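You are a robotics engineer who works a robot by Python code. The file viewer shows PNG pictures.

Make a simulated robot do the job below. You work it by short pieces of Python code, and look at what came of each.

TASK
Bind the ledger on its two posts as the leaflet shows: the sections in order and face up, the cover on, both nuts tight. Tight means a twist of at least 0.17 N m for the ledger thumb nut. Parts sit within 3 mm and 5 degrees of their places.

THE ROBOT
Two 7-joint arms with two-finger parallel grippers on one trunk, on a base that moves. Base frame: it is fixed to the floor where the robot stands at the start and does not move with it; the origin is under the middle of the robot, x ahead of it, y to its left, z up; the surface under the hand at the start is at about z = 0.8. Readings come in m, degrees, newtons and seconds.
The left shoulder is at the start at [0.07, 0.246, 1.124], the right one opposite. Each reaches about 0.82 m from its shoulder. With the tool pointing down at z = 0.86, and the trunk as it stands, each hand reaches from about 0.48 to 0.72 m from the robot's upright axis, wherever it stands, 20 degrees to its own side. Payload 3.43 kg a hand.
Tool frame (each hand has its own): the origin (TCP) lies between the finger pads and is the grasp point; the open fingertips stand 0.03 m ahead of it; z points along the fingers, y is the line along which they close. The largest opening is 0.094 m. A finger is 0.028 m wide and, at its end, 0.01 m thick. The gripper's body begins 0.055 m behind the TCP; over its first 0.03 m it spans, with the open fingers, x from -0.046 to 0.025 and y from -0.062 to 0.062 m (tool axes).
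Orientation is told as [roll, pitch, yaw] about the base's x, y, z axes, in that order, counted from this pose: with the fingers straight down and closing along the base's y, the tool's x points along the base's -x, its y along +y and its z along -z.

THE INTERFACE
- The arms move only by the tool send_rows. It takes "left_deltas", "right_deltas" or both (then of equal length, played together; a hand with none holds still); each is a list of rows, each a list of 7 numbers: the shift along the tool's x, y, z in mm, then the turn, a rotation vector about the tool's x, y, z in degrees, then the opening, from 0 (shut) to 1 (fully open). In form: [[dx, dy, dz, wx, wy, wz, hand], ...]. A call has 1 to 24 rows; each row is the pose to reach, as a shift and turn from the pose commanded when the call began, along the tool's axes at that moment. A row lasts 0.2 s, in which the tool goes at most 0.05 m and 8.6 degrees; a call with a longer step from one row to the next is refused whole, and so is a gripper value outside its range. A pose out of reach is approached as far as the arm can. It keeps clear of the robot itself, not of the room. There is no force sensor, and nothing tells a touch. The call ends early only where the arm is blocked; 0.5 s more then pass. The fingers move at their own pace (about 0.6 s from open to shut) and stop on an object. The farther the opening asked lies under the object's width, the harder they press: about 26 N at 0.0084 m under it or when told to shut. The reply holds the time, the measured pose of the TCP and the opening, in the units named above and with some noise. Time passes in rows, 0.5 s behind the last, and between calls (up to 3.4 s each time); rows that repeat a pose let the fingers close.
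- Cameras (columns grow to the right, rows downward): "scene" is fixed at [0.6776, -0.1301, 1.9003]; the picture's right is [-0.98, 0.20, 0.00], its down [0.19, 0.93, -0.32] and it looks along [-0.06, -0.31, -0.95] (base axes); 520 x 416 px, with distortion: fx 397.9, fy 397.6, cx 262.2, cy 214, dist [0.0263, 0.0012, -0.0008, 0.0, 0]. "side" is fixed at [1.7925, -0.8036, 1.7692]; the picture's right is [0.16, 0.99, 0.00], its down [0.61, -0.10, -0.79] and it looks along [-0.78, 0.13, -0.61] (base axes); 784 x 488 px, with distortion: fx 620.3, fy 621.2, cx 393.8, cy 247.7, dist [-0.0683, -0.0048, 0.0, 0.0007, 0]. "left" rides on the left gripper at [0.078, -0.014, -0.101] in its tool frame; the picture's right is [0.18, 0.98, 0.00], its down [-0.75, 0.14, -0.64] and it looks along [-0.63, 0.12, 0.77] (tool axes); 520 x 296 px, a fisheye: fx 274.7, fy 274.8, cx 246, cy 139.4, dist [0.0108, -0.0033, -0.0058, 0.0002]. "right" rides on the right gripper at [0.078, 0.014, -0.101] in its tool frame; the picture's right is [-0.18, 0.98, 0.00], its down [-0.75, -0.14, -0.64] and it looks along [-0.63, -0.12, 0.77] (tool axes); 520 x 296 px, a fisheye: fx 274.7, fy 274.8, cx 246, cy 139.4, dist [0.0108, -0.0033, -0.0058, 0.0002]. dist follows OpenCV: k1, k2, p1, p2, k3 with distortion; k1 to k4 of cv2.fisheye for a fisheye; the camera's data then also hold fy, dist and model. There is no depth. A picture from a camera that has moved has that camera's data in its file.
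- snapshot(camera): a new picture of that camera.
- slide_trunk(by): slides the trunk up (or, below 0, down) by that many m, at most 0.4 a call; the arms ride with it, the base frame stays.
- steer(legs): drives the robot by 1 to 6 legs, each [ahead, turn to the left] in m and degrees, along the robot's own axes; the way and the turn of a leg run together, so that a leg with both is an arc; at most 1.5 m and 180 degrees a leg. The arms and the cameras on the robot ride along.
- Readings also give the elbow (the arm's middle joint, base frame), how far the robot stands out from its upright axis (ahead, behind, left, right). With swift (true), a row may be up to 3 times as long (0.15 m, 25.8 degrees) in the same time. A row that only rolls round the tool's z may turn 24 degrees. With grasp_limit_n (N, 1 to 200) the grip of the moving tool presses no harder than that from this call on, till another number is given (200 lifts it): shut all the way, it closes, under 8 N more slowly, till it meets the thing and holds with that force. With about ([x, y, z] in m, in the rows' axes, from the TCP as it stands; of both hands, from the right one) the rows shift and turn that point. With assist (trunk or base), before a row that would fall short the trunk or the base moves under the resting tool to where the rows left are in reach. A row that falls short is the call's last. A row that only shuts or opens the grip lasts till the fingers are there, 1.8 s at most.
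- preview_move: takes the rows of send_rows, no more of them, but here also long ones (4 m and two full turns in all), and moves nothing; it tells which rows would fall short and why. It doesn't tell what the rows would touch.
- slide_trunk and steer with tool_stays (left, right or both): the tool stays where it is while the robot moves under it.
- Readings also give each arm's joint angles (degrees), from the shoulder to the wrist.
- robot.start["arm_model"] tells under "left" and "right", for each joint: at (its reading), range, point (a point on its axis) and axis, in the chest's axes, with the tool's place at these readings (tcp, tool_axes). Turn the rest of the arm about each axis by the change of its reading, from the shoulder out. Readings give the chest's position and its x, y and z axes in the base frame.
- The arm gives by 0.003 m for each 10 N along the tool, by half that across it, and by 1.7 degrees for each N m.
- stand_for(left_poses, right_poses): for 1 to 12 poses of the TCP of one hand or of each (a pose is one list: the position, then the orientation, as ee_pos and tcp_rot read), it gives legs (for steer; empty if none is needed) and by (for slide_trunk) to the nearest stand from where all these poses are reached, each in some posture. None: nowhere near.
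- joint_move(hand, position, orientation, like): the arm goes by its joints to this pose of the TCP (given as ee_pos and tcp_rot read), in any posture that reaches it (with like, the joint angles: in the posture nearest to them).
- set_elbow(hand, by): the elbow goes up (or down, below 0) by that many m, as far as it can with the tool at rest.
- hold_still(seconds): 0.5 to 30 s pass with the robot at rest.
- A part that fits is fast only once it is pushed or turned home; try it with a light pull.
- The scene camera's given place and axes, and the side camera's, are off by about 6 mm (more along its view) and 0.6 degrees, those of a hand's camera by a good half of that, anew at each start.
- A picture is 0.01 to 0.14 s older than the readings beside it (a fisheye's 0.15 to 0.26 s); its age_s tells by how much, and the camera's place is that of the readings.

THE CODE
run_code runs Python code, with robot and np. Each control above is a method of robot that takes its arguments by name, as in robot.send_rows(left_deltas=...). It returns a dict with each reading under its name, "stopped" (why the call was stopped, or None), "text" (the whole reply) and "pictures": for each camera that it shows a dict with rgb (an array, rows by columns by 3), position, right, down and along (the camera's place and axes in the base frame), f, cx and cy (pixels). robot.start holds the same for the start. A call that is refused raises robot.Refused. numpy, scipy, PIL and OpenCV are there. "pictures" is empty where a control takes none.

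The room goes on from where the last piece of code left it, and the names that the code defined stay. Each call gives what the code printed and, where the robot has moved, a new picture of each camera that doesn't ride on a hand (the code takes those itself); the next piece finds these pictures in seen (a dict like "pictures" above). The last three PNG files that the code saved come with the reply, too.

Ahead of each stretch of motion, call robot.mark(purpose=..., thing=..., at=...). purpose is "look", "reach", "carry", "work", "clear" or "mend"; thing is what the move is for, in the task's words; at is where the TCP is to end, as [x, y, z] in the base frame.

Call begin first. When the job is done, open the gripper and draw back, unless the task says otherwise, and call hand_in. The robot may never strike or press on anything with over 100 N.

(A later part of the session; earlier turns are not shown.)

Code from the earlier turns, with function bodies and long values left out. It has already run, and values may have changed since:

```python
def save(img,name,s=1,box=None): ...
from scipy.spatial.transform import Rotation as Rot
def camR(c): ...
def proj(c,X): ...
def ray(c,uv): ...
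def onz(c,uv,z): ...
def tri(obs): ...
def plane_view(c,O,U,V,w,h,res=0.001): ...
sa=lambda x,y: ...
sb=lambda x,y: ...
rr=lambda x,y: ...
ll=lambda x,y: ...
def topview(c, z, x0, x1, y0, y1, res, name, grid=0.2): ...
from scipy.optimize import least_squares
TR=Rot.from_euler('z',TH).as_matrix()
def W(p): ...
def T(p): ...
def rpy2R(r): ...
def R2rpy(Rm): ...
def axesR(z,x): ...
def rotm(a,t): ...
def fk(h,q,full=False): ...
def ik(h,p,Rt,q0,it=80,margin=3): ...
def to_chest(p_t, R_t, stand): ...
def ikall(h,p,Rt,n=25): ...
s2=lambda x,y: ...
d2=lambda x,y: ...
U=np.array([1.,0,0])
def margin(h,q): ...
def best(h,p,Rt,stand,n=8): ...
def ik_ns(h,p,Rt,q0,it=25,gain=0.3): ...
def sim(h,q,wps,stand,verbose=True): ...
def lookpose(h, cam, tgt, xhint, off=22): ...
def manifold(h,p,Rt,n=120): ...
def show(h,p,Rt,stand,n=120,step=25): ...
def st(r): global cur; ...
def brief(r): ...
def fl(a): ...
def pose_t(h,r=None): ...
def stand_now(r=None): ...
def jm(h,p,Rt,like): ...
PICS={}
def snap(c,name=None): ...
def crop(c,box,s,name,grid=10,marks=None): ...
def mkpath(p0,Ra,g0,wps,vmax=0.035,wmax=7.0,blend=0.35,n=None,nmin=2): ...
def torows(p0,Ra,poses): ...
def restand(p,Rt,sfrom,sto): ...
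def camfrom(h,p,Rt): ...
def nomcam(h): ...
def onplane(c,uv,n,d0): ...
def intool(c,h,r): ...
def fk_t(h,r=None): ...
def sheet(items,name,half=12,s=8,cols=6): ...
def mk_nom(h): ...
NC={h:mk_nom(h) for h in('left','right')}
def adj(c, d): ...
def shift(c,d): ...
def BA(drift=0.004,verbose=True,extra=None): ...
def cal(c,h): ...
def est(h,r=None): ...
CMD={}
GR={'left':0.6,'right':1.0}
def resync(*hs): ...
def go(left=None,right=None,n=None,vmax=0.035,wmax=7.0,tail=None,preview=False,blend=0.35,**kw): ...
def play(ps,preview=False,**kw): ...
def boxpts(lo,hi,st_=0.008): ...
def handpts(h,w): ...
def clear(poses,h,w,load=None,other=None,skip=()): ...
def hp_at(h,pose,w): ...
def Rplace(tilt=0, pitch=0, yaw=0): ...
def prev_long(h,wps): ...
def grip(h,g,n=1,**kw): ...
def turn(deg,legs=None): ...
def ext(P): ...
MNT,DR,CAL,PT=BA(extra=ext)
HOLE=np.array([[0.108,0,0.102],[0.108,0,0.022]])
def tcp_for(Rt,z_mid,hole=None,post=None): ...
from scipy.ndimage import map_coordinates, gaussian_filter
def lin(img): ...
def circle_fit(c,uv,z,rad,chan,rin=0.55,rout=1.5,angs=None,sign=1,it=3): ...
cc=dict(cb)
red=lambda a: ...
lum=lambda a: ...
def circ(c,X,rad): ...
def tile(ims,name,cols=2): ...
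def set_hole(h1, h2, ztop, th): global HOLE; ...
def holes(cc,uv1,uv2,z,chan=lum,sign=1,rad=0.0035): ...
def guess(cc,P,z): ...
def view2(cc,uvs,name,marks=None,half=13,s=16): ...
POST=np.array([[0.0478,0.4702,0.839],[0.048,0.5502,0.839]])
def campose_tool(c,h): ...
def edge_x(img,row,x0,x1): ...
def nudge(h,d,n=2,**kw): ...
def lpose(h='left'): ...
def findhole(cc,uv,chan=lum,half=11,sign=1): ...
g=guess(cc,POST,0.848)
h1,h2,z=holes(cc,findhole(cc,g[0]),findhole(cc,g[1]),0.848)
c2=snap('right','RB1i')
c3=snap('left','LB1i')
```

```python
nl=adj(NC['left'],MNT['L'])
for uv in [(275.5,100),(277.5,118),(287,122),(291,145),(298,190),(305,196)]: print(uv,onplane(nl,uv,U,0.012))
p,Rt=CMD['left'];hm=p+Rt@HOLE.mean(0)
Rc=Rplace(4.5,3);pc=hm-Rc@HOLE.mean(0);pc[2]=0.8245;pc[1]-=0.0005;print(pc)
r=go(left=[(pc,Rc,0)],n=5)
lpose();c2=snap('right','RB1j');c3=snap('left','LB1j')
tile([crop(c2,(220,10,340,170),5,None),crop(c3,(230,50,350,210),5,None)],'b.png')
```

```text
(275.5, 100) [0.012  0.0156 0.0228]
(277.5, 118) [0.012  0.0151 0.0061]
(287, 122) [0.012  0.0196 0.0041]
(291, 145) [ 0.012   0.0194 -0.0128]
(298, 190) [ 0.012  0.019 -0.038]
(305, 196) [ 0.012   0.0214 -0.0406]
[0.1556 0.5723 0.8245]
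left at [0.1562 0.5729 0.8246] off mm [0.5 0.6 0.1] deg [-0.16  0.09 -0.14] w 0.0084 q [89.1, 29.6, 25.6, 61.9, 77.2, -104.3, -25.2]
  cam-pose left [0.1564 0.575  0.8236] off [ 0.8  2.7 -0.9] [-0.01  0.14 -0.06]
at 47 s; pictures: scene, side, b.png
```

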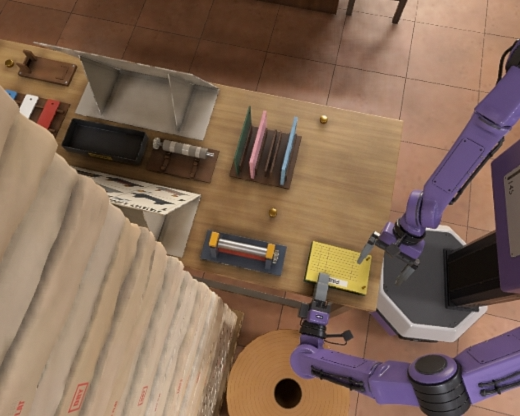

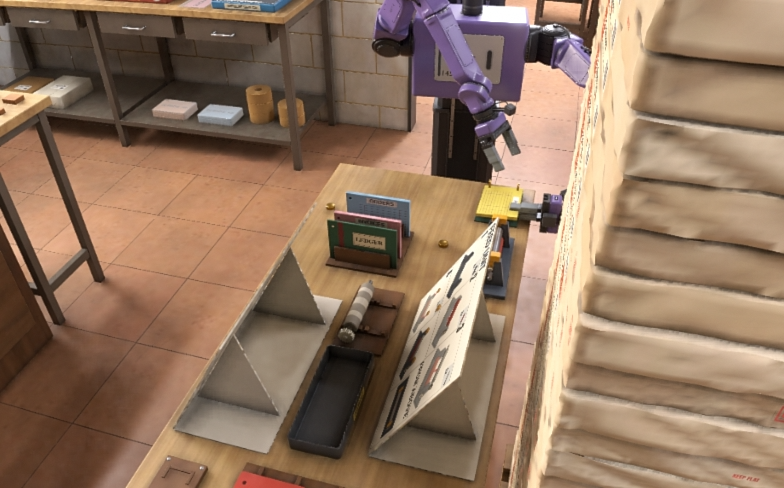

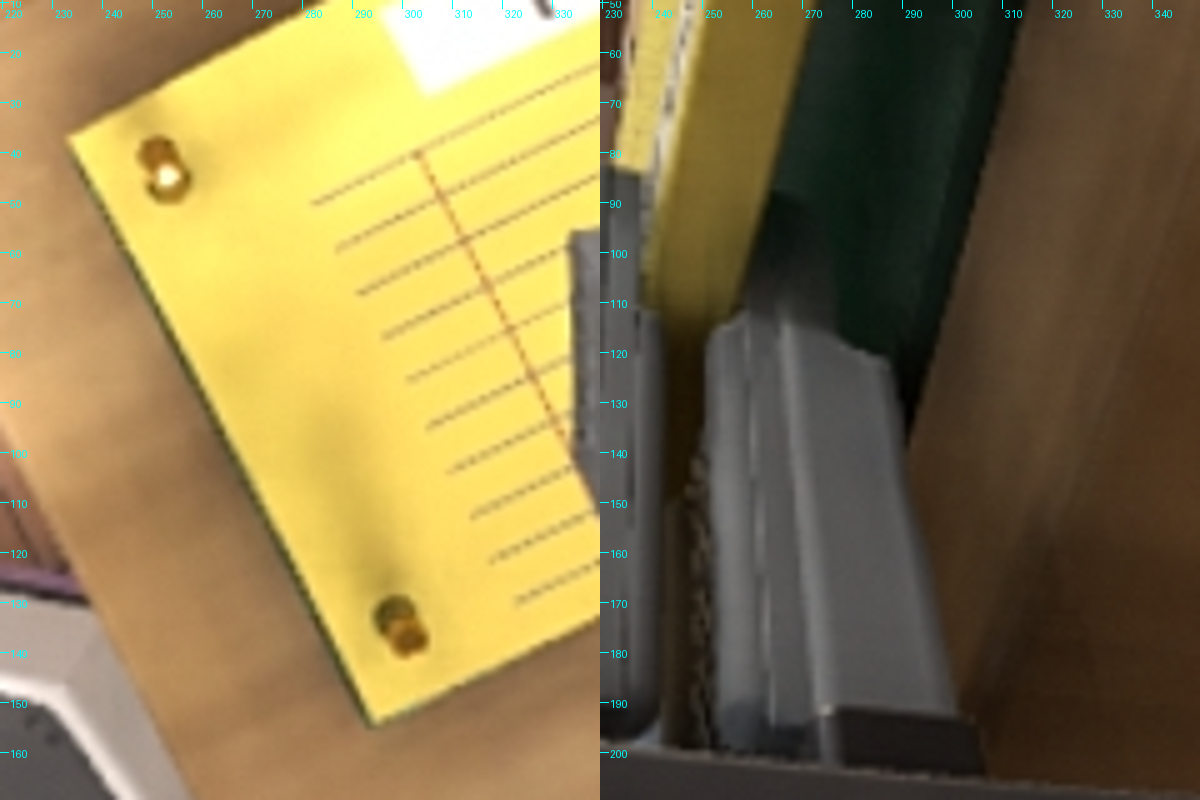

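```python
robot.mark(purpose='clear',thing='yellow section',at=fl(W(pc+[0,0.05,0])))
p,Rt=CMD['left']
r=play({'left':[(p,Rt,0.14),(p,Rt,0.14),(p+[0,0.006,0],Rt,0.14),(p+[0,0.014,0],Rt,0.14)]})
lpose();c2=snap('right','RB1k');c3=snap('left','LB1k')
tile([crop(PICS['RB1j'],(200,0,500,180),3,None),crop(c2,(200,0,500,180),3,None),crop(c3,(200,20,500,200),3,None)],'b.png',1)
```

```text
left at [0.1554 0.5879 0.824 ] off mm [-0.3  1.6 -0.5] deg [-0.05  0.1  -0.02] w 0.0137 q [88.4, 30.8, 25.9, 60.1, 77.1, -106.5, -23.4]
  cam-pose left [0.1549 0.5885 0.8232] off [-0.8  2.2 -1.3] [-0.03  0.21 -0.03]
at 48 s; pictures: scene, side, b.png
```

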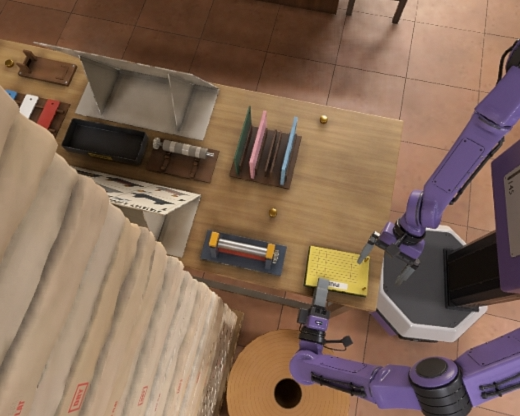

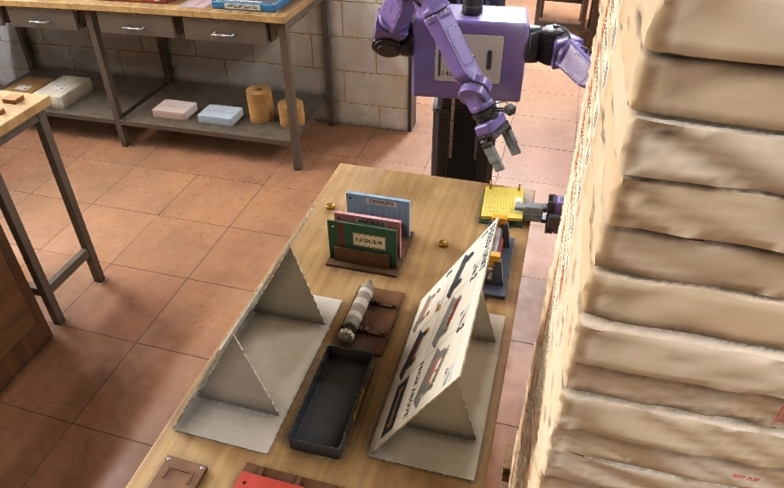

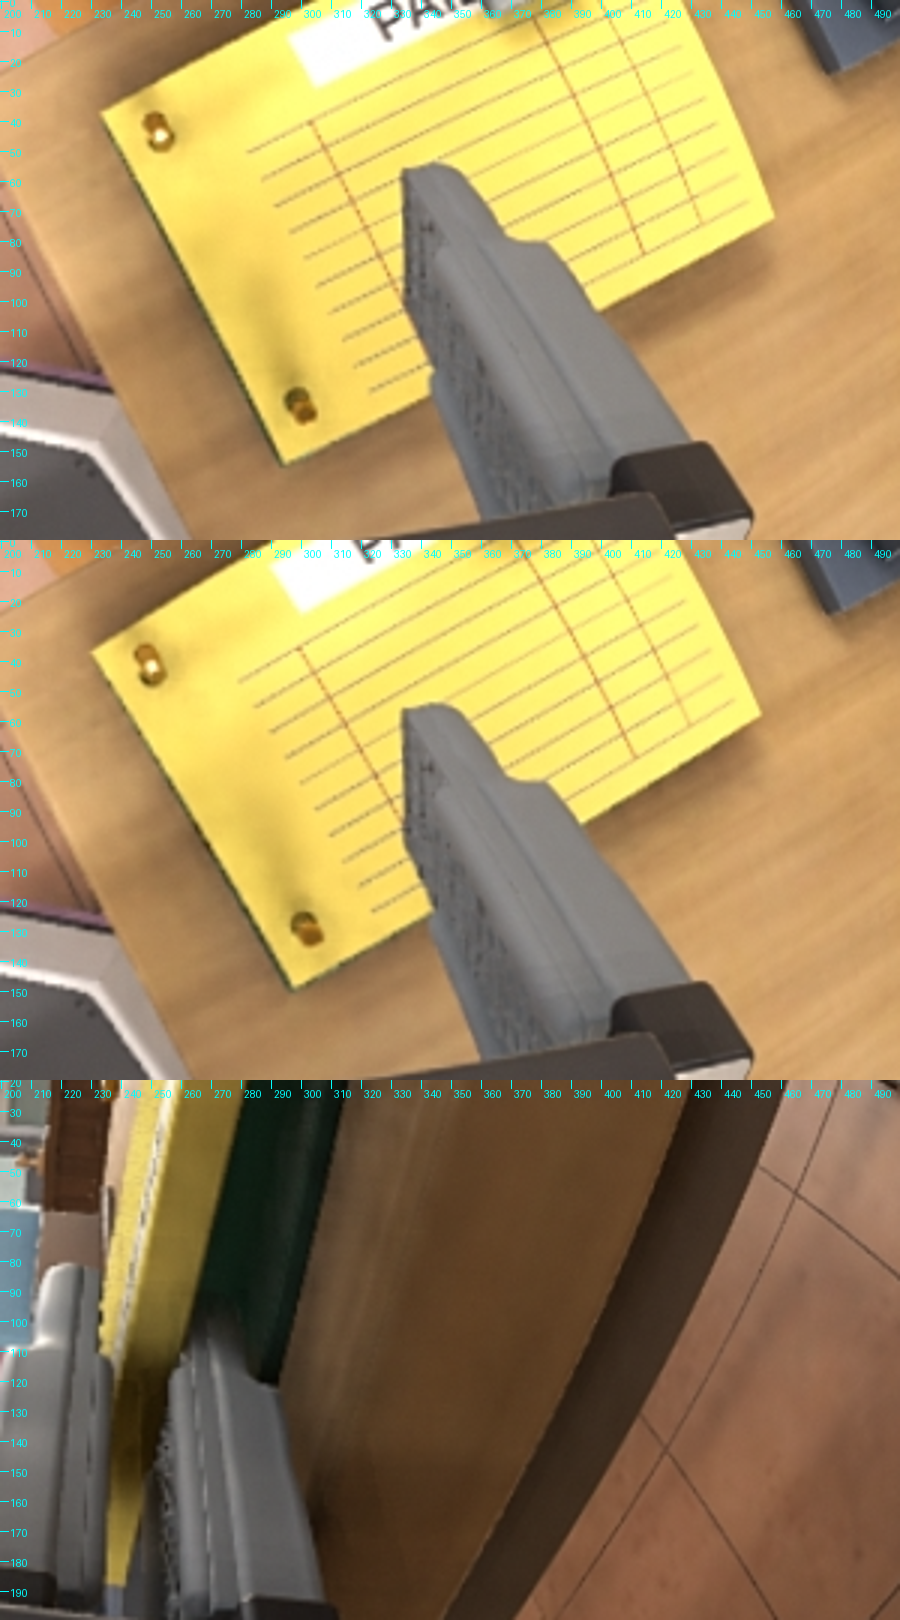

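```python
c2=snap('right','RB1l');cc['rgb']=c2['rgb']
# section's top-face features in its own axes, from the picture in which it was level in the hand
c0=dict(cc);c0['rgb']=PICS['RB1h']['rgb']
tile([crop(c0,(210,0,500,180),4,None),crop(c2,(210,0,500,180),4,None)],'b.png',1)
crop(snap('left'),(200,0,330,200),5,'a.png')
```

```text
at 48 s; pictures: b.png, a.png
```

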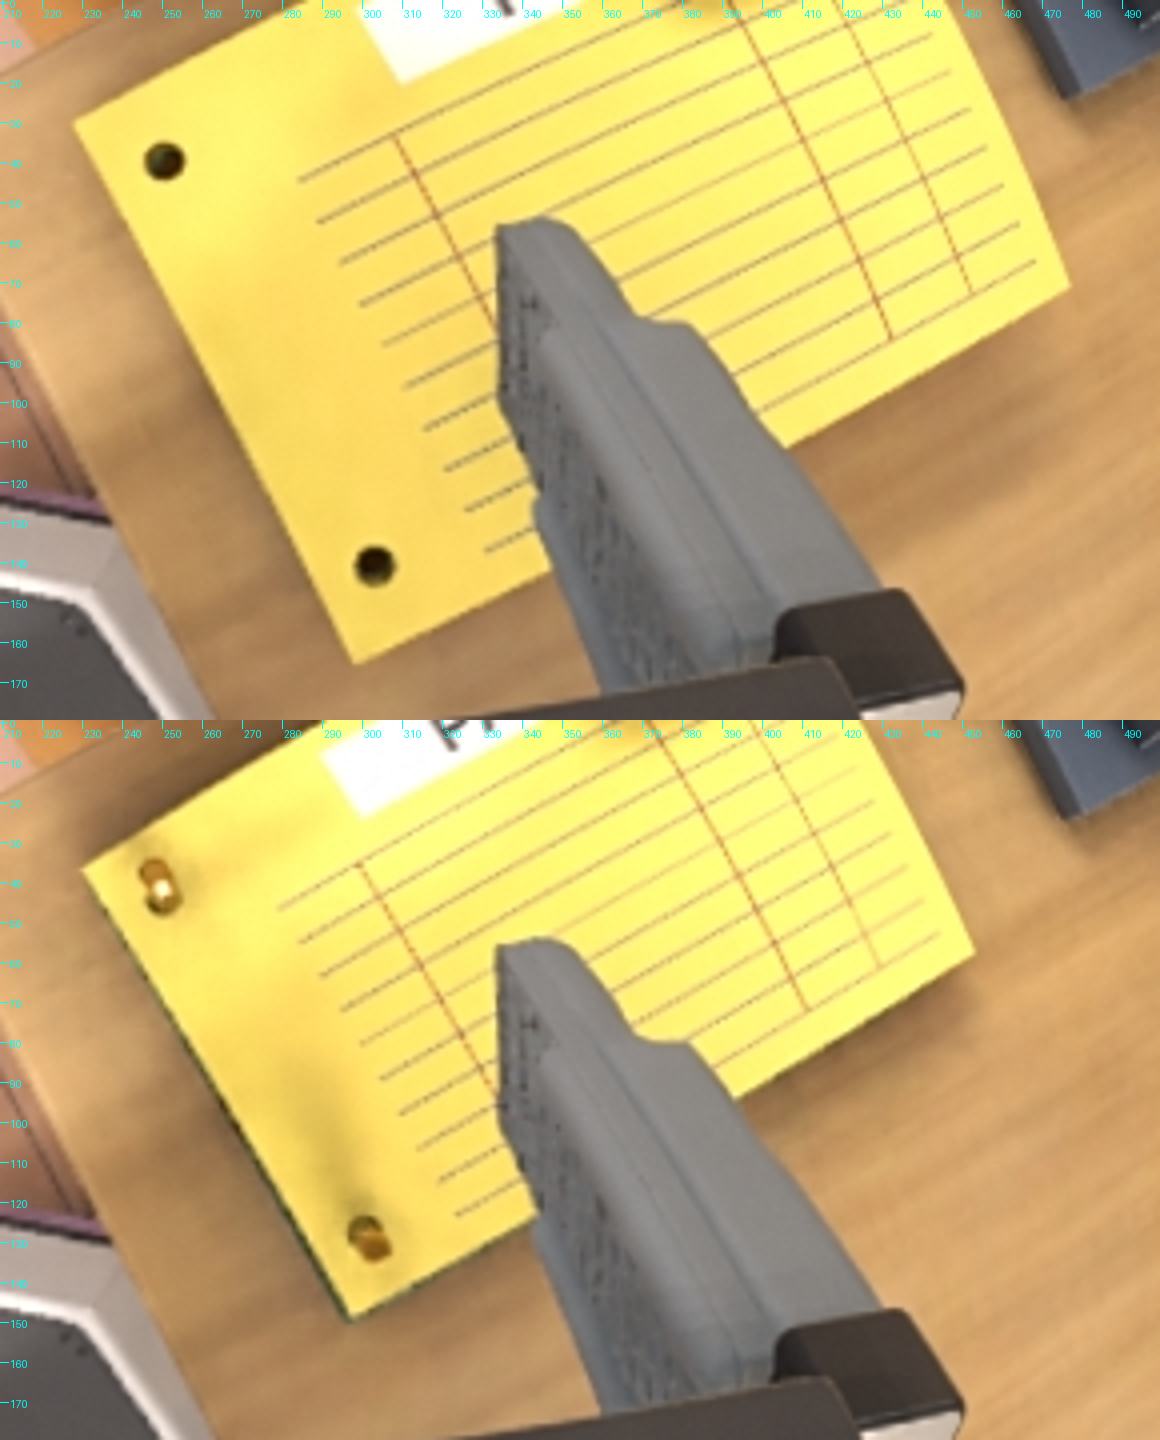

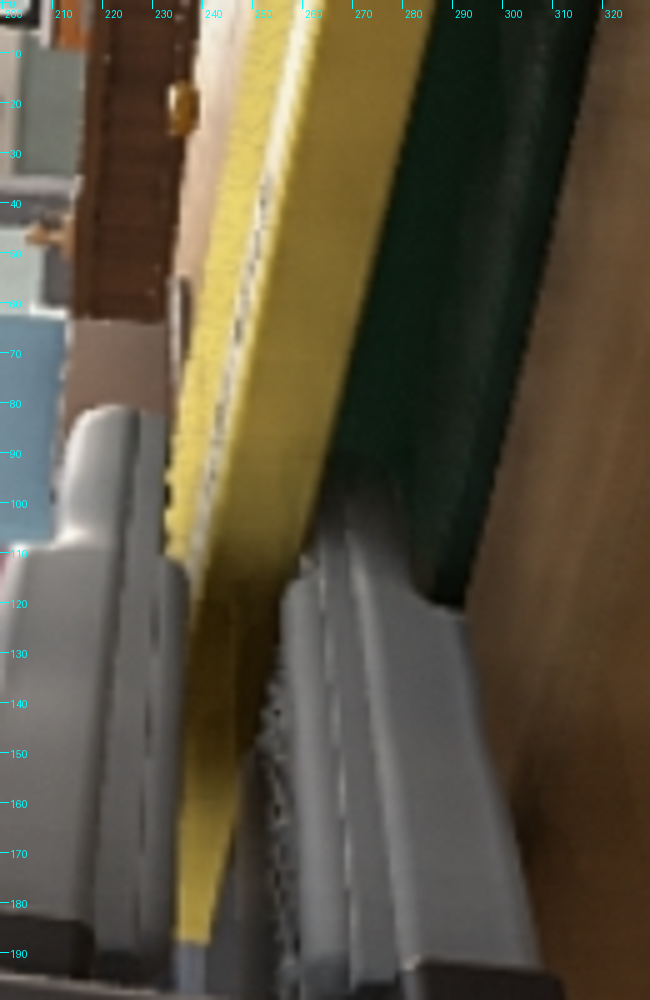

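```python
px=lambda x,y:(210+(x+.5)/4-.5,(y%720+.5)/4-.5)
f0=[px(*p) for p in [(72,124),(357,665),(1071,286),(402,85),(396,134),(892,341),(973,293),(298,182),(484,551)]]
f1=[px(*p) for p in [(81,869),(352,1319),(976,953),(363,819),(359,863),(808,1011),(880,968),(277,910),(455,1215)]]
Rs0=Rot.from_euler('y',-2.1,degrees=True).as_matrix();o0=np.array([0.04765,0.5105,0.8476]);n0=TR@Rs0[:,2]
SF=np.array([Rs0.T@(T(onplane(cc,uv,n0,W(o0)@n0))-o0) for uv in f0]);print(SF)
def fitpose(c,M,uvs,x0):
    f=lambda x:(proj(c,[W(p) for p in (M@Rot.from_euler('xyz',x[3:],degrees=True).as_matrix().T+x[:3])])-np.array(uvs)).ravel()
    s=least_squares(f,x0,x_scale=[.001]*3+[1]*3);return s.x,np.round(s.fun,1)
xs,rs=fitpose(cc,SF,f1,[0.048,0.515,0.814,3,-3,3]);print(xs,rs)
Rs=Rot.from_euler('xyz',xs[3:],degrees=True).as_matrix()
for p in [(-0.011,-0.055,0),(-0.011,0.055,0),(0.154,-0.055,0),(0.154,0.055,0),(0.04,-0.04,0)]: print(p,Rs@np.array(p)+xs[:3])
pR,RR=CMD['right'];pc_,Rc_=campose_tool(c2,'right');print(pR,pc_,RR)
for sg in(1,-1):
    for x in(.0135,-.0135): print(sg,x,pc_+Rc_@np.array([x,sg*0.048,0.031]),pc_+Rc_@np.array([x,sg*0.056,0.029]))
```

```text
[[-0.011   0.0543  0.    ]
 [-0.0106 -0.0547  0.    ]
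 [ 0.1544 -0.0547  0.    ]
 [ 0.0433  0.0327  0.    ]
 [ 0.038   0.0254  0.    ]
 [ 0.1073 -0.0467  0.    ]
 [ 0.1293 -0.0462  0.    ]
 [ 0.0188  0.0256  0.    ]
 [ 0.0185 -0.0462  0.    ]]
[ 0.0482  0.5155  0.8146  1.1839 -3.351   3.1314] [ 0.   0.1  0.  -0.  -0.1  0.1 -0.2  0.1  0.  -0.1 -0.2  0.6  0.3 -0.5
  0.1 -0.2  0.   0. ]
(-0.011, -0.055, 0) [0.0403 0.46   0.8129]
(-0.011, 0.055, 0) [0.0342 0.5698 0.8151]
(0.154, -0.055, 0) [0.2048 0.469  0.8225]
(0.154, 0.055, 0) [0.1987 0.5788 0.8248]
(0.04, -0.04, 0) [0.0903 0.4778 0.8161]
[0.0264 0.502  0.9217] [0.0261 0.4997 0.9196] [[ 0.2743  0.9484  0.1588]
 [ 0.7952 -0.3166  0.5171]
 [ 0.5408 -0.0155 -0.841 ]]
1 0.0135 [0.0802 0.5112 0.8999] [0.0875 0.5076 0.9014]
1 -0.0135 [0.0727 0.4898 0.8853] [0.08   0.4862 0.8868]
-1 0.0135 [-0.0107  0.5419  0.9018] [-0.0186  0.5434  0.9036]
-1 -0.0135 [-0.0183  0.5205  0.8871] [-0.0261  0.522   0.889 ]
at 48 s; pictures: none, as the robot has not moved
```

```python
OBSP=(CMD['right'][0].copy(),CMD['right'][1].copy())
TIP=np.array([-0.0135,0.051,0.031]);tip0=pc_+Rc_@TIP;print(tip0)
tgt=np.array([0.047,0.512,0.8095]);d=tgt-tip0;print(d)
wr=[(pR+d+[0,0,0.04],RR,1),(pR+d+[0,0,0.008],RR,1),(pR+d,RR,1)]
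t=go(right=wr,vmax=0.016,preview=True)
print(sim('right',cur['right_joint angles'],[w[:2] for w in wr],stand_now()))
posts=np.vstack([boxpts([p[0]-.003,p[1]-.003,0.81],[p[0]+.003,p[1]+.003,0.84],.002) for p in ([0.0504,0.4755],[0.046,0.5554])])
print(clear([(w[0]+(pc_-pR),w[1]) for w in mkpath(pR,RR,1,wr,0.016)],'right',0.094,None,posts),clear([wr[-1]],'right',0.094,None,hp_at('left',CMD['left'],0.014)))
```

```text
[0.0755 0.4889 0.8852]
[-0.0285  0.0231 -0.0757]
8 rows: right hand would fall short: row 2, 3, 4, 5, 6, 7, 8 (row 2: the arm would meet the robot's body; short by 0.012 m and 0.0 degrees; another posture of the arm reaches the last pose; with assist the robot looks for a place from which the rows are in reach)
      [143. -20.  46. 113.  36.   5. 121.] 0.0002 elbow [ 0.25 -0.13  0.2 ]
      [135. -20.  45. 112.  34.  11. 115.] 0.0002 elbow [ 0.27 -0.13  0.17]
      [133. -20.  45. 111.  35.  12. 112.] 0.0001 elbow [ 0.28 -0.13  0.16]
(array([132.5313, -19.8064,  44.6445, 110.9488,  34.6916,  12.4379,
       112.4518]), True, np.float64(3.0308050213557998))
{'table': (0.011, 7), 'hand': (0.008, 7)} {'table': (0.013, 0), 'hand': (0.084, 0)}
at 48 s; pictures: scene, side
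```

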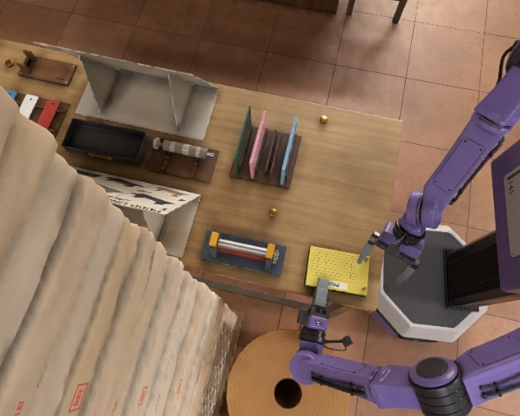

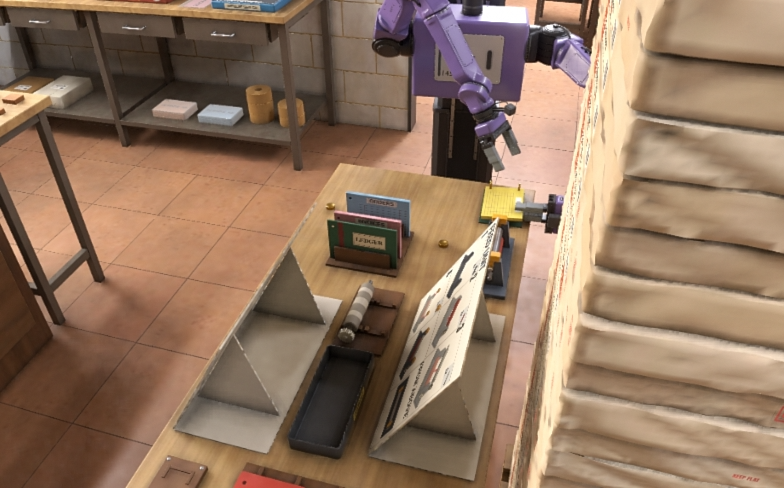

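```python
TIP=np.array([-0.0135,0,0.031]);tip0=pc_+Rc_@TIP;print(tip0)
d=tgt-tip0;print(d)
wr=[(pR+d+[0,0,0.04],RR,0.05),(pR+d+[0,0,0.008],RR,0),(pR+d,RR,0)]
t=go(right=wr,vmax=0.016,preview=True)
print(sim('right',cur['right_joint angles'],[w[:2] for w in wr],stand_now()))
print(clear([(w[0]+(pc_-pR),w[1]) for w in mkpath(pR,RR,1,wr,0.016)],'right',0.0,None,posts),clear([wr[-1]],'right',0.0,None,hp_at('left',CMD['left'],0.014)))
```

```text
[0.0272 0.5052 0.8862]
[ 0.0198  0.0068 -0.0767]
7 rows: right hand would fall short: row 2, 3, 4, 5, 6, 7 (row 2: the arm would meet the robot's body; short by 0.006 m and 0.0 degrees; another posture of the arm reaches the last pose; with assist the robot looks for a place from which the rows are in reach)
      [139. -16.  40. 110. -11.   0. 164.] 0.0 elbow [ 0.26 -0.15  0.19]
      [134. -19.  38. 108. -10.   4. 160.] 0.0 elbow [ 0.28 -0.13  0.17]
      [133. -19.  38. 107.  -8.   5. 157.] 0.0 elbow [ 0.28 -0.13  0.17]
(array([132.9926, -19.4271,  37.507 , 107.4289,  -8.2275,   5.2872,
       156.8509]), True, np.float64(3.5728891714964632))
{'table': (0.011, 6), 'hand': (0.007, 6)} {'table': (0.013, 0), 'hand': (0.08, 0)}
at 48 s; pictures: scene, side
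```

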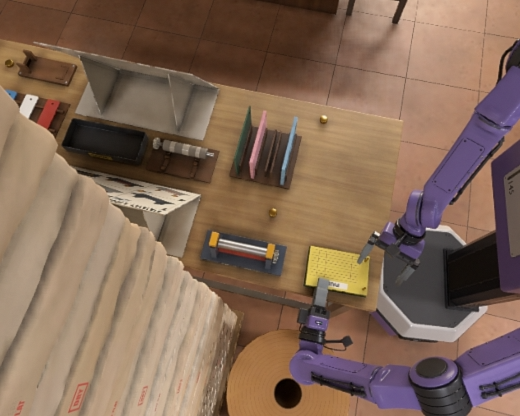

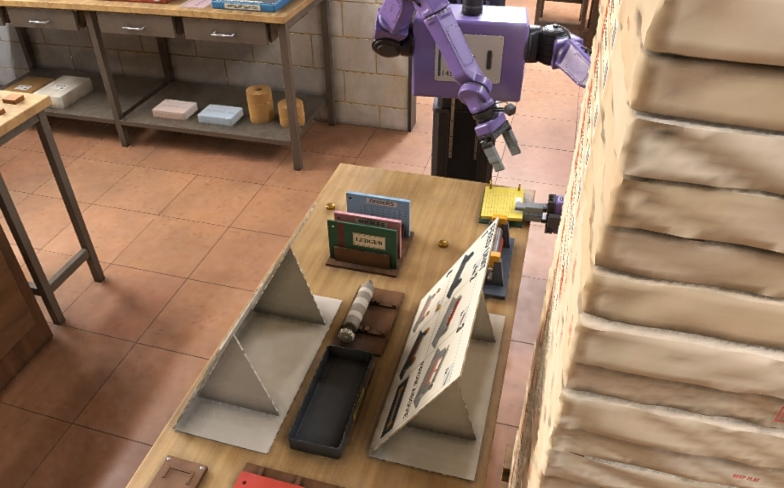

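```python
sn=stand_now()
def from_chest(pc,Rc,stand):
    Rz=Rot.from_euler('z',stand[2],degrees=True).as_matrix();return Rz@pc+np.array([stand[0],stand[1],stand[3]]),Rz@Rc
def jpath(h,q0,q1,stand,n=15): return [from_chest(*fk(h,np.array(q0)+(np.array(q1)-np.array(q0))*s),stand) for s in np.linspace(0,1,n)]
TIP=np.array([-0.0135,0.051,0.031]);d=tgt-(pc_+Rc_@TIP)
pre_p=pR+d+[0,0,0.055]
q0=cur['right_joint angles']
ledger=np.vstack([posts,boxpts([0.035,0.46,0.80],[0.205,0.58,0.826])])
for P_ in(pre_p,pR):
  for seed in([95,15,80,113,52,68,22],[75,18,95,116,35,87,9],[110,10,70,113,65,50,30],[88,15,86,115,-85,-85,-130]):
    q,e=ik('right',*to_chest(P_,RR,sn),seed);jp=jpath('right',q0,q,sn)
    X=np.array([p for p,_ in jp]);print(np.round(q),e<1e-3,X.min(0),X.max(0),clear(jp,'right',0.094,None,ledger),clear(jp,'right',0.094,None,hp_at('left',CMD['left'],0.014)).get('hand'),fk('right',q,True)[2][3])
show('right',pR+d,RR,sn,100,20)
```

```text
[ 91.  11.  79. 114.  45.  65.  31.] True [-0.0176  0.5025  0.901 ] [0.0256 0.587  0.9547] {'table': (0.068, 14), 'hand': (0.041, 14)} (0.093, 10) [ 0.3597 -0.2733 -0.0015]
[ 71.  12.  94. 114.  30.  83.  14.] True [-0.047   0.5025  0.901 ] [0.0256 0.6123 0.9755] {'table': (0.068, 14), 'hand': (0.041, 14)} (0.093, 0) [ 0.3439 -0.2789 -0.0924]
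[106.   7.  68. 114.  56.  49.  43.] True [-0.0021  0.5025  0.901 ] [0.0256 0.567  0.9419] {'table': (0.068, 14), 'hand': (0.041, 14)} (0.092, 13) [ 0.3518 -0.252   0.0721]
[  81.   12.   87.  114. -101.  -74. -116.] True [-0.1087  0.5025  0.8882] [0.0256 0.5281 0.9202] {'table': (0.054, 13), 'hand': (0.037, 13)} (0.093, 0) [ 0.3551 -0.279  -0.048 ]
[ 93.  17.  81. 115.  51.  64.  24.] True [-0.0102  0.502   0.9202] [0.0326 0.5809 0.9725] {'table': (0.087, 0), 'hand': (0.051, 0)} (0.093, 0) [ 0.3549 -0.3044  0.0083]
[ 73.  18.  97. 115.  35.  83.   9.] True [-0.0402  0.502   0.9202] [0.0295 0.6079 0.9953] {'table': (0.087, 0), 'hand': (0.051, 0)} (0.093, 0) [ 0.3428 -0.3056 -0.0816]
[108.  13.  69. 115.  63.  49.  35.] True [0.0077 0.502  0.9202] [0.0355 0.5593 0.9583] {'table': (0.087, 0), 'hand': (0.051, 0)} (0.093, 0) [ 0.3467 -0.2857  0.0807]
[  82.   18.   90.  115.  -96.  -74. -122.] True [-0.1013  0.502   0.9007] [0.0264 0.5165 0.9222] {'table': (0.07, 12), 'hand': (0.037, 13)} (0.093, 0) [ 0.3516 -0.3081 -0.0388]
    sw    7 [  13.   -6.  127.  111. -132. -110. -150.] m 17 [ 0.15 -0.19 -0.27]
    sw   44 [  42.    9.  107.  111. -117.  -95. -131.] m 32 [ 0.27 -0.26 -0.21]
    sw   66 [  61.   13.   93.  111. -112.  -81. -123.] m 33 [ 0.32 -0.28 -0.14]
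    sw  120 [ 106.    1.   59.  111. -109.  -40. -104.] m 24 [ 0.35 -0.22  0.07]
    sw  -17 [ -3. -20. 135. 111. -40. 113. -61.] m 3 [ 0.08 -0.13 -0.27]
    sw   13 [ 17.  -3. 124. 111. -18. 109. -36.] m 20 [ 0.17 -0.21 -0.27]
    sw   24 [ 25.   2. 119. 111. -10. 105. -26.] m 25 [ 0.21 -0.23 -0.26]
    sw   52 [ 48.  11. 102. 111.  12.  90.  -1.] m 33 [ 0.29 -0.27 -0.19]
    sw   67 [ 61.  13.  93. 111.  22.  80.  12.] m 33 [ 0.32 -0.28 -0.14]
    sw   86 [ 79.  11.  79. 111.  34.  66.  28.] m 33 [ 0.35 -0.28 -0.06]
    sw  122 [107.   0.  59. 111.  50.  39.  57.] m 23 [ 0.35 -0.22  0.07]
    sw  159 [133. -20.  45. 111.  33.  12. 114.] m 3 [ 0.28 -0.13  0.16]
at 48 s; pictures: none, as the robot has not moved
```

```python
q,e=ik('right',*to_chest(pre_p,RR,sn),[95,15,80,113,52,68,22])
robot.mark(purpose='reach',thing='ledger, to hold it down by the spine',at=fl(W(pR+d)))
r=jm('right',pre_p,RR,q);brief(r);CMD['right']=(pre_p,RR)
c2=lpose('right');PICS['RP1']=c2
crop(c2,(200,0,500,200),4,'a.png')
go(right=[(pR+d,RR,1)],vmax=0.016,preview=True)
```

```text
stopped: None t 51.1
  left T [0.156  0.5875 0.8247] rot [-87.1, -4.4, -24.8] w 0.0137 q [88.0, 30.2, 25.3, 59.5, 78.1, -107.1, -23.4]
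  right T [-0.0016  0.5247  0.9004] rot [-1.1, 32.8, -133.8] w 0.0943 q [91.2, 10.6, 78.5, 113.6, 45.3, 64.1, 31.5]
  base T [-0.3383  0.3349] 7.300000000000001 chest [-0.3362  0.331   1.1251] 7.31
  cam-pose right [-0.0023  0.5236  0.9015] off [-0.2 -1.5  0.5] [-0.04 -0.02  0.05]
5 rows: every row is in reach
at 51 s; pictures: scene, side, a.png
```

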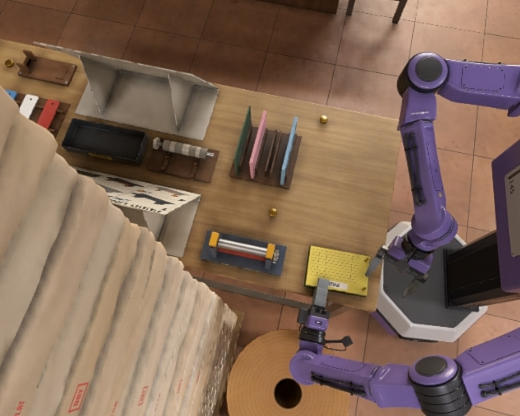

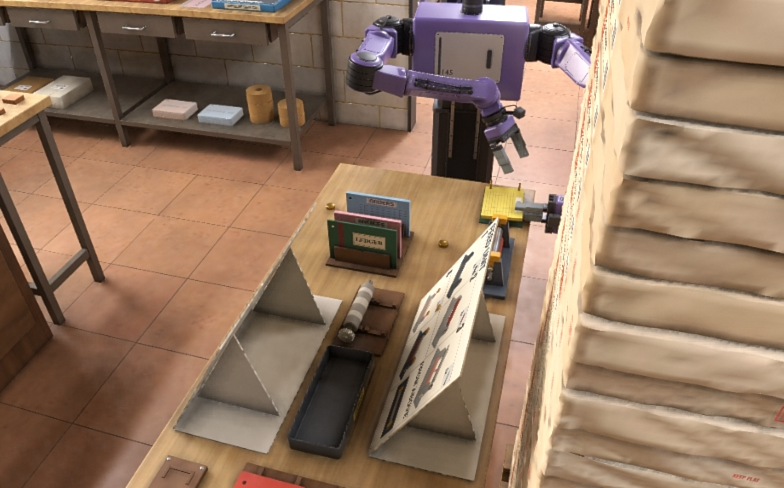

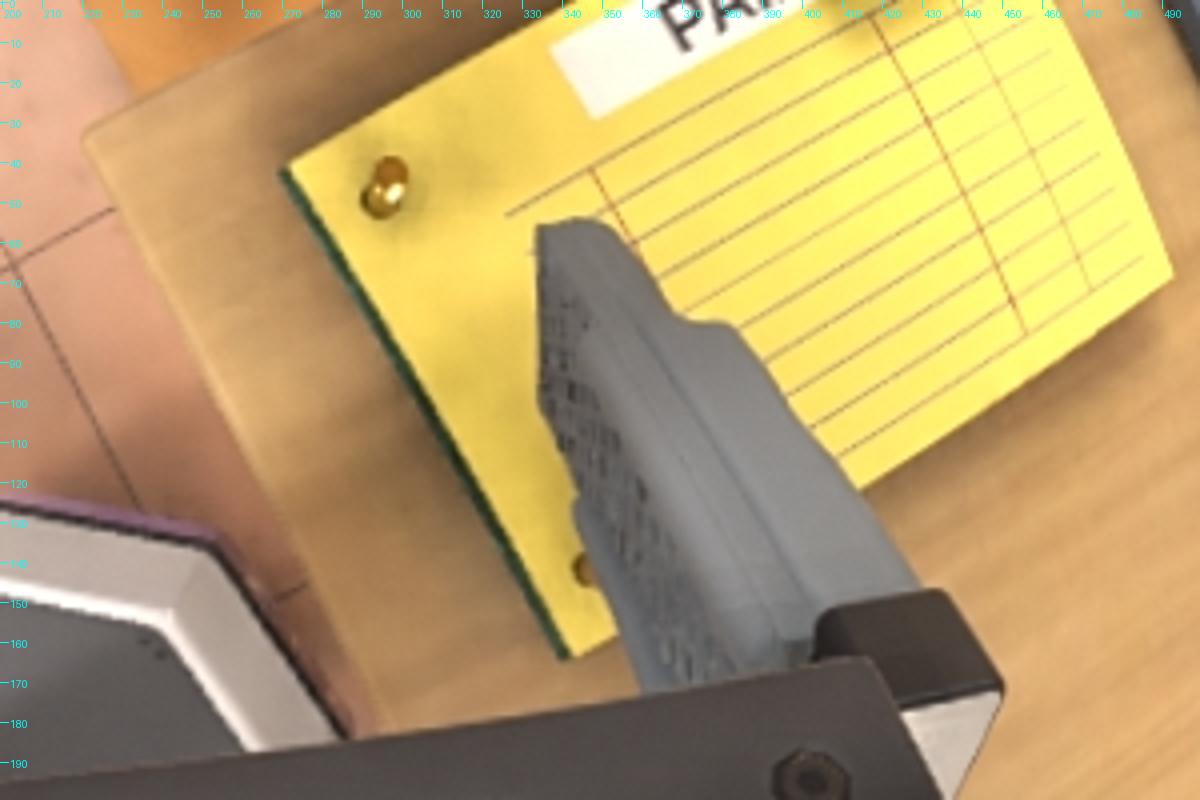

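```python
cr=cal(PICS['RP1'],'right')
xs,rs=fitpose(cr,SF[:8],[(272,41),(343,164),(492.8,68.3),(348.5,29.5),(347.3,41.5),(456.3,82.8),(473,72.3),(325.8,53.5)],xs);print(xs,rs)
pc2,Rc2=campose_tool(PICS['RP1'],'right');tip=pc2+Rc2@TIP;print(tip)
tgt=np.array([xs[0]-0.001,xs[1]-0.003,xs[2]-0.0015-0.003]);d=tgt-tip;print(tgt,d)
pP=CMD['right'][0]+d
robot.mark(purpose='work',thing='ledger, held down by the spine',at=fl(W(pP)))
r=go(right=[(pP+[0,0,0.008],RR,1),(pP,RR,1)],vmax=0.014)
c2=lpose('right');PICS['RP2']=c2
crop(c2,(220,0,520,220),4,'a.png')
```

```text
[ 0.0474  0.5157  0.815   1.4643 -3.9255  3.7624] [-0.4 -0.2  0.5 -0.3  0.5  0.2 -0.4  0.2  0.2 -0.1 -0.3  0.9 -0.3 -0.7
  0.2 -0.1]
[0.0473 0.5128 0.8674]
[0.0464 0.5127 0.8105] [-0.0009 -0.     -0.0569]
right at [-0.0049  0.525   0.8478] off mm [-1.9 -0.1  3.7] deg [ 0.03 -0.38  0.09] w 0.0936 q [85.8, 9.3, 73.4, 111.0, 37.9, 60.3, 35.1]
  cam-pose right [-0.0027  0.5222  0.8466] off [ 0.3 -2.9  2.5] [ 0.02 -0.42  0.03]
at 53 s; pictures: scene, side, a.png
```

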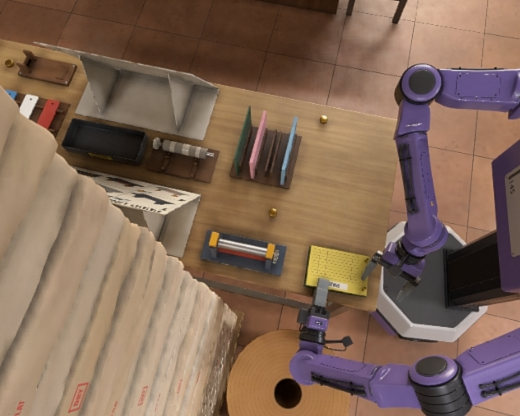

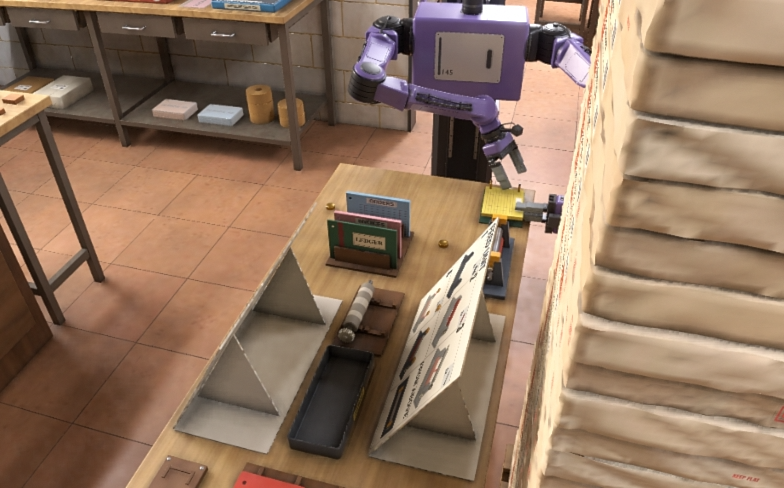

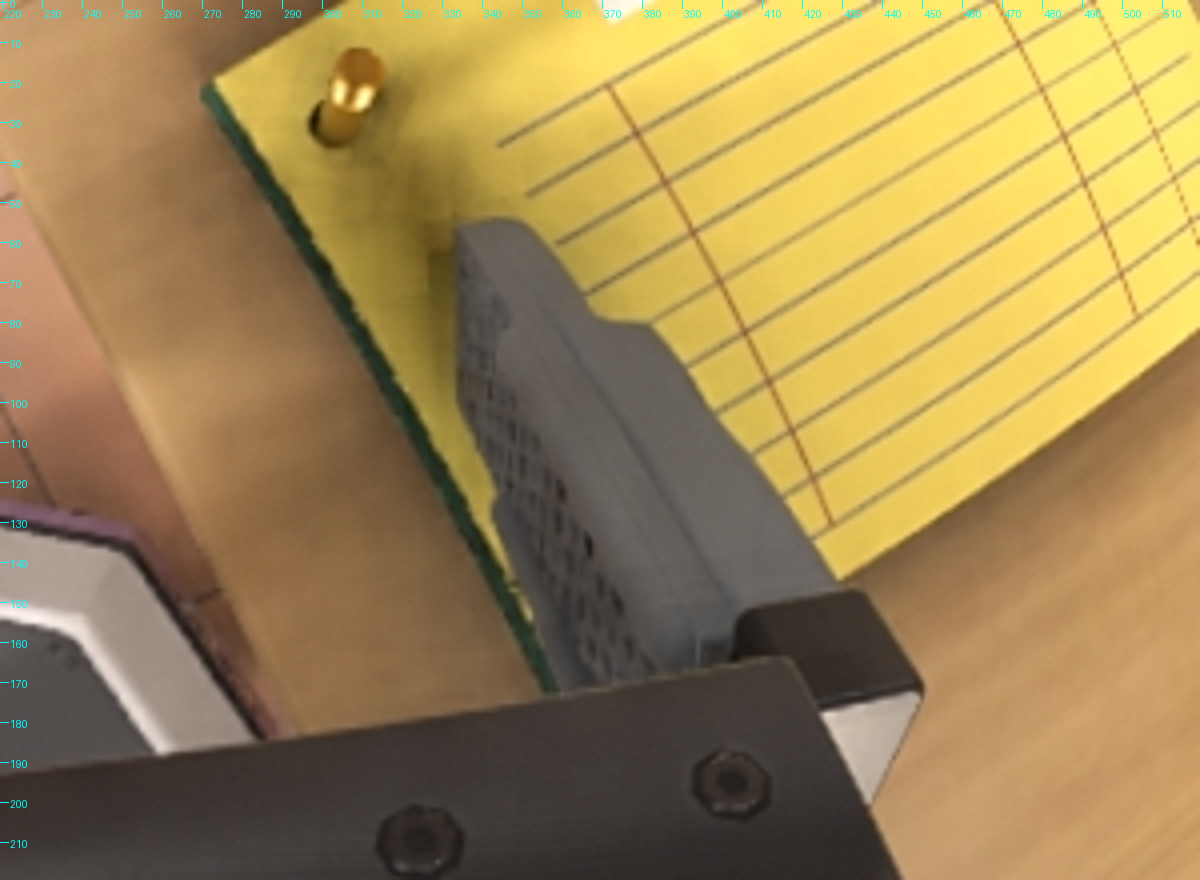

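```python
p,Rt=CMD['left']
robot.mark(purpose='clear',thing='yellow section',at=fl(W(p+[0,0.035,0.002])))
r=go(left=[(p+[0,0.035,0.002],Rt,0.14)],n=4)
c2=lpose('right');PICS['RP3']=c2;c3=snap('left','LB1m')
tile([crop(c2,(220,0,520,220),3,None),crop(c3,(150,0,450,220),3,None)],'a.png',1)
```

```text
left at [0.1563 0.6214 0.8284] off mm [0.7 0.  1.9] deg [-0.08  0.06 -0.05] w 0.0133 q [85.7, 32.5, 27.2, 53.9, 78.4, -113.2, -17.9]
  cam-pose right [-0.0039  0.5218  0.8452] off [-0.9 -3.3  1.1] [-0.05 -0.57  0.18]
at 54 s; pictures: scene, side, a.png
```

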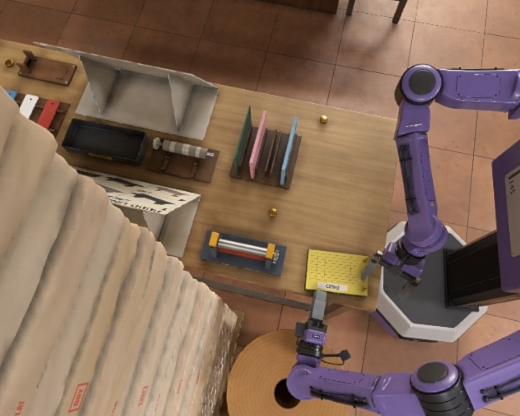

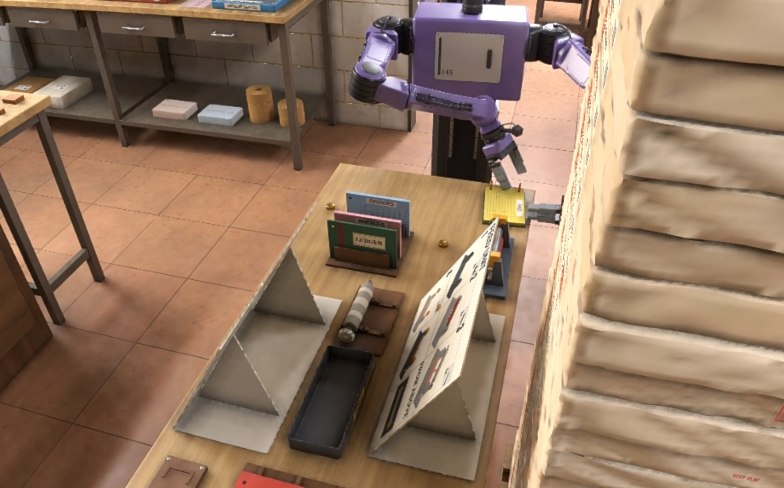

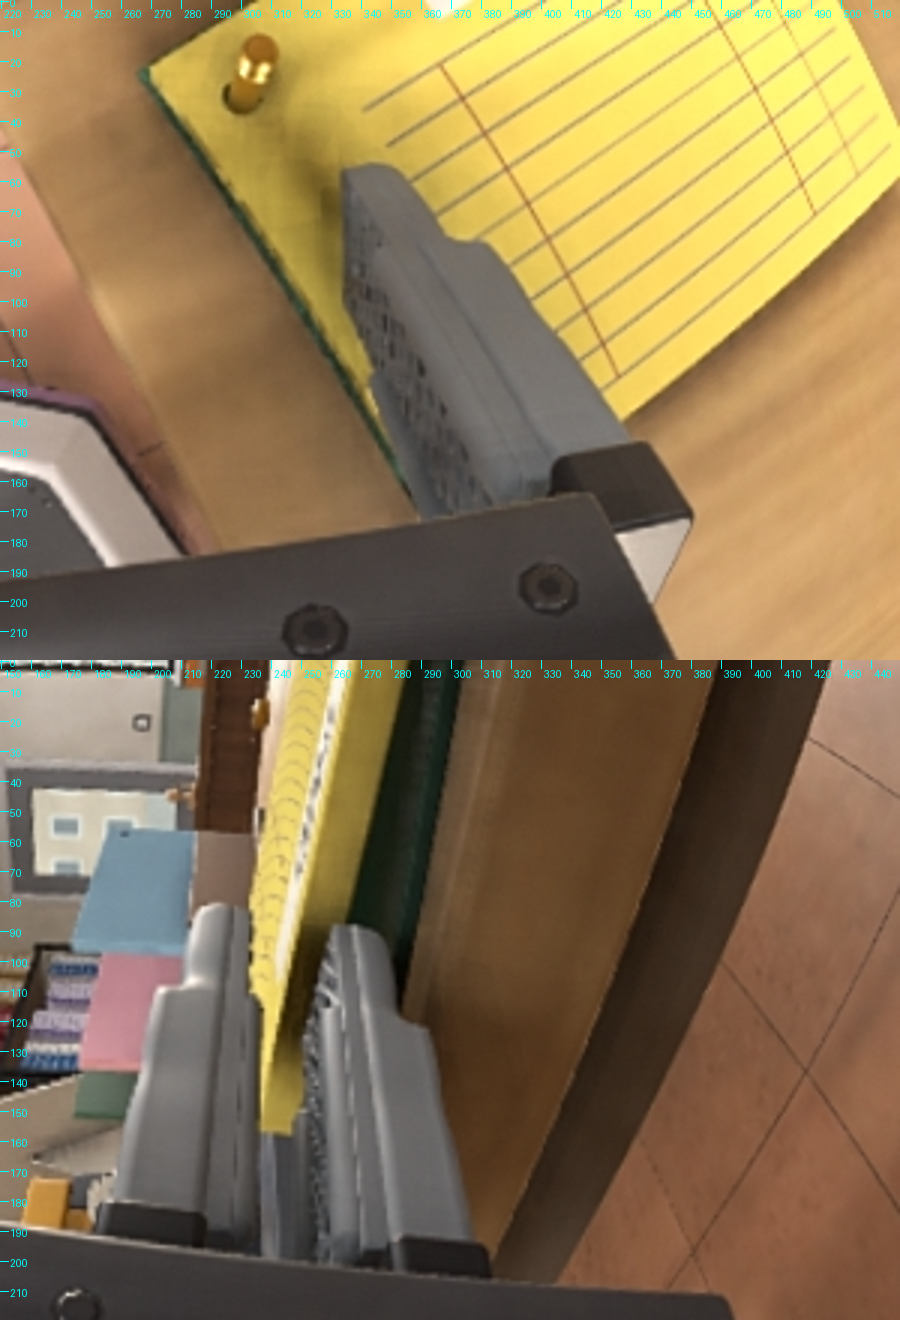

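```python
c3=lpose('left');PICS['LB1n']=c3;c2=lpose('right');PICS['RP4']=c2
crop(c3,(200,0,340,200),6,'a.png')
tile([crop(snap('side'),(465,170,565,245),10,None),crop(snap('scene'),(290,235,390,310),10,None)],'b.png',1)
crop(c2,(250,0,520,180),4,'c.png')
```

```text
cam-pose left [0.1565 0.6235 0.8255] off [ 0.9  2.2 -1. ] [-0.07  0.07 -0.06]
  cam-pose right [-0.0039  0.5218  0.8452] off [-0.9 -3.3  1.1] [-0.05 -0.57  0.18]
at 54 s; pictures: a.png, b.png, c.png
```

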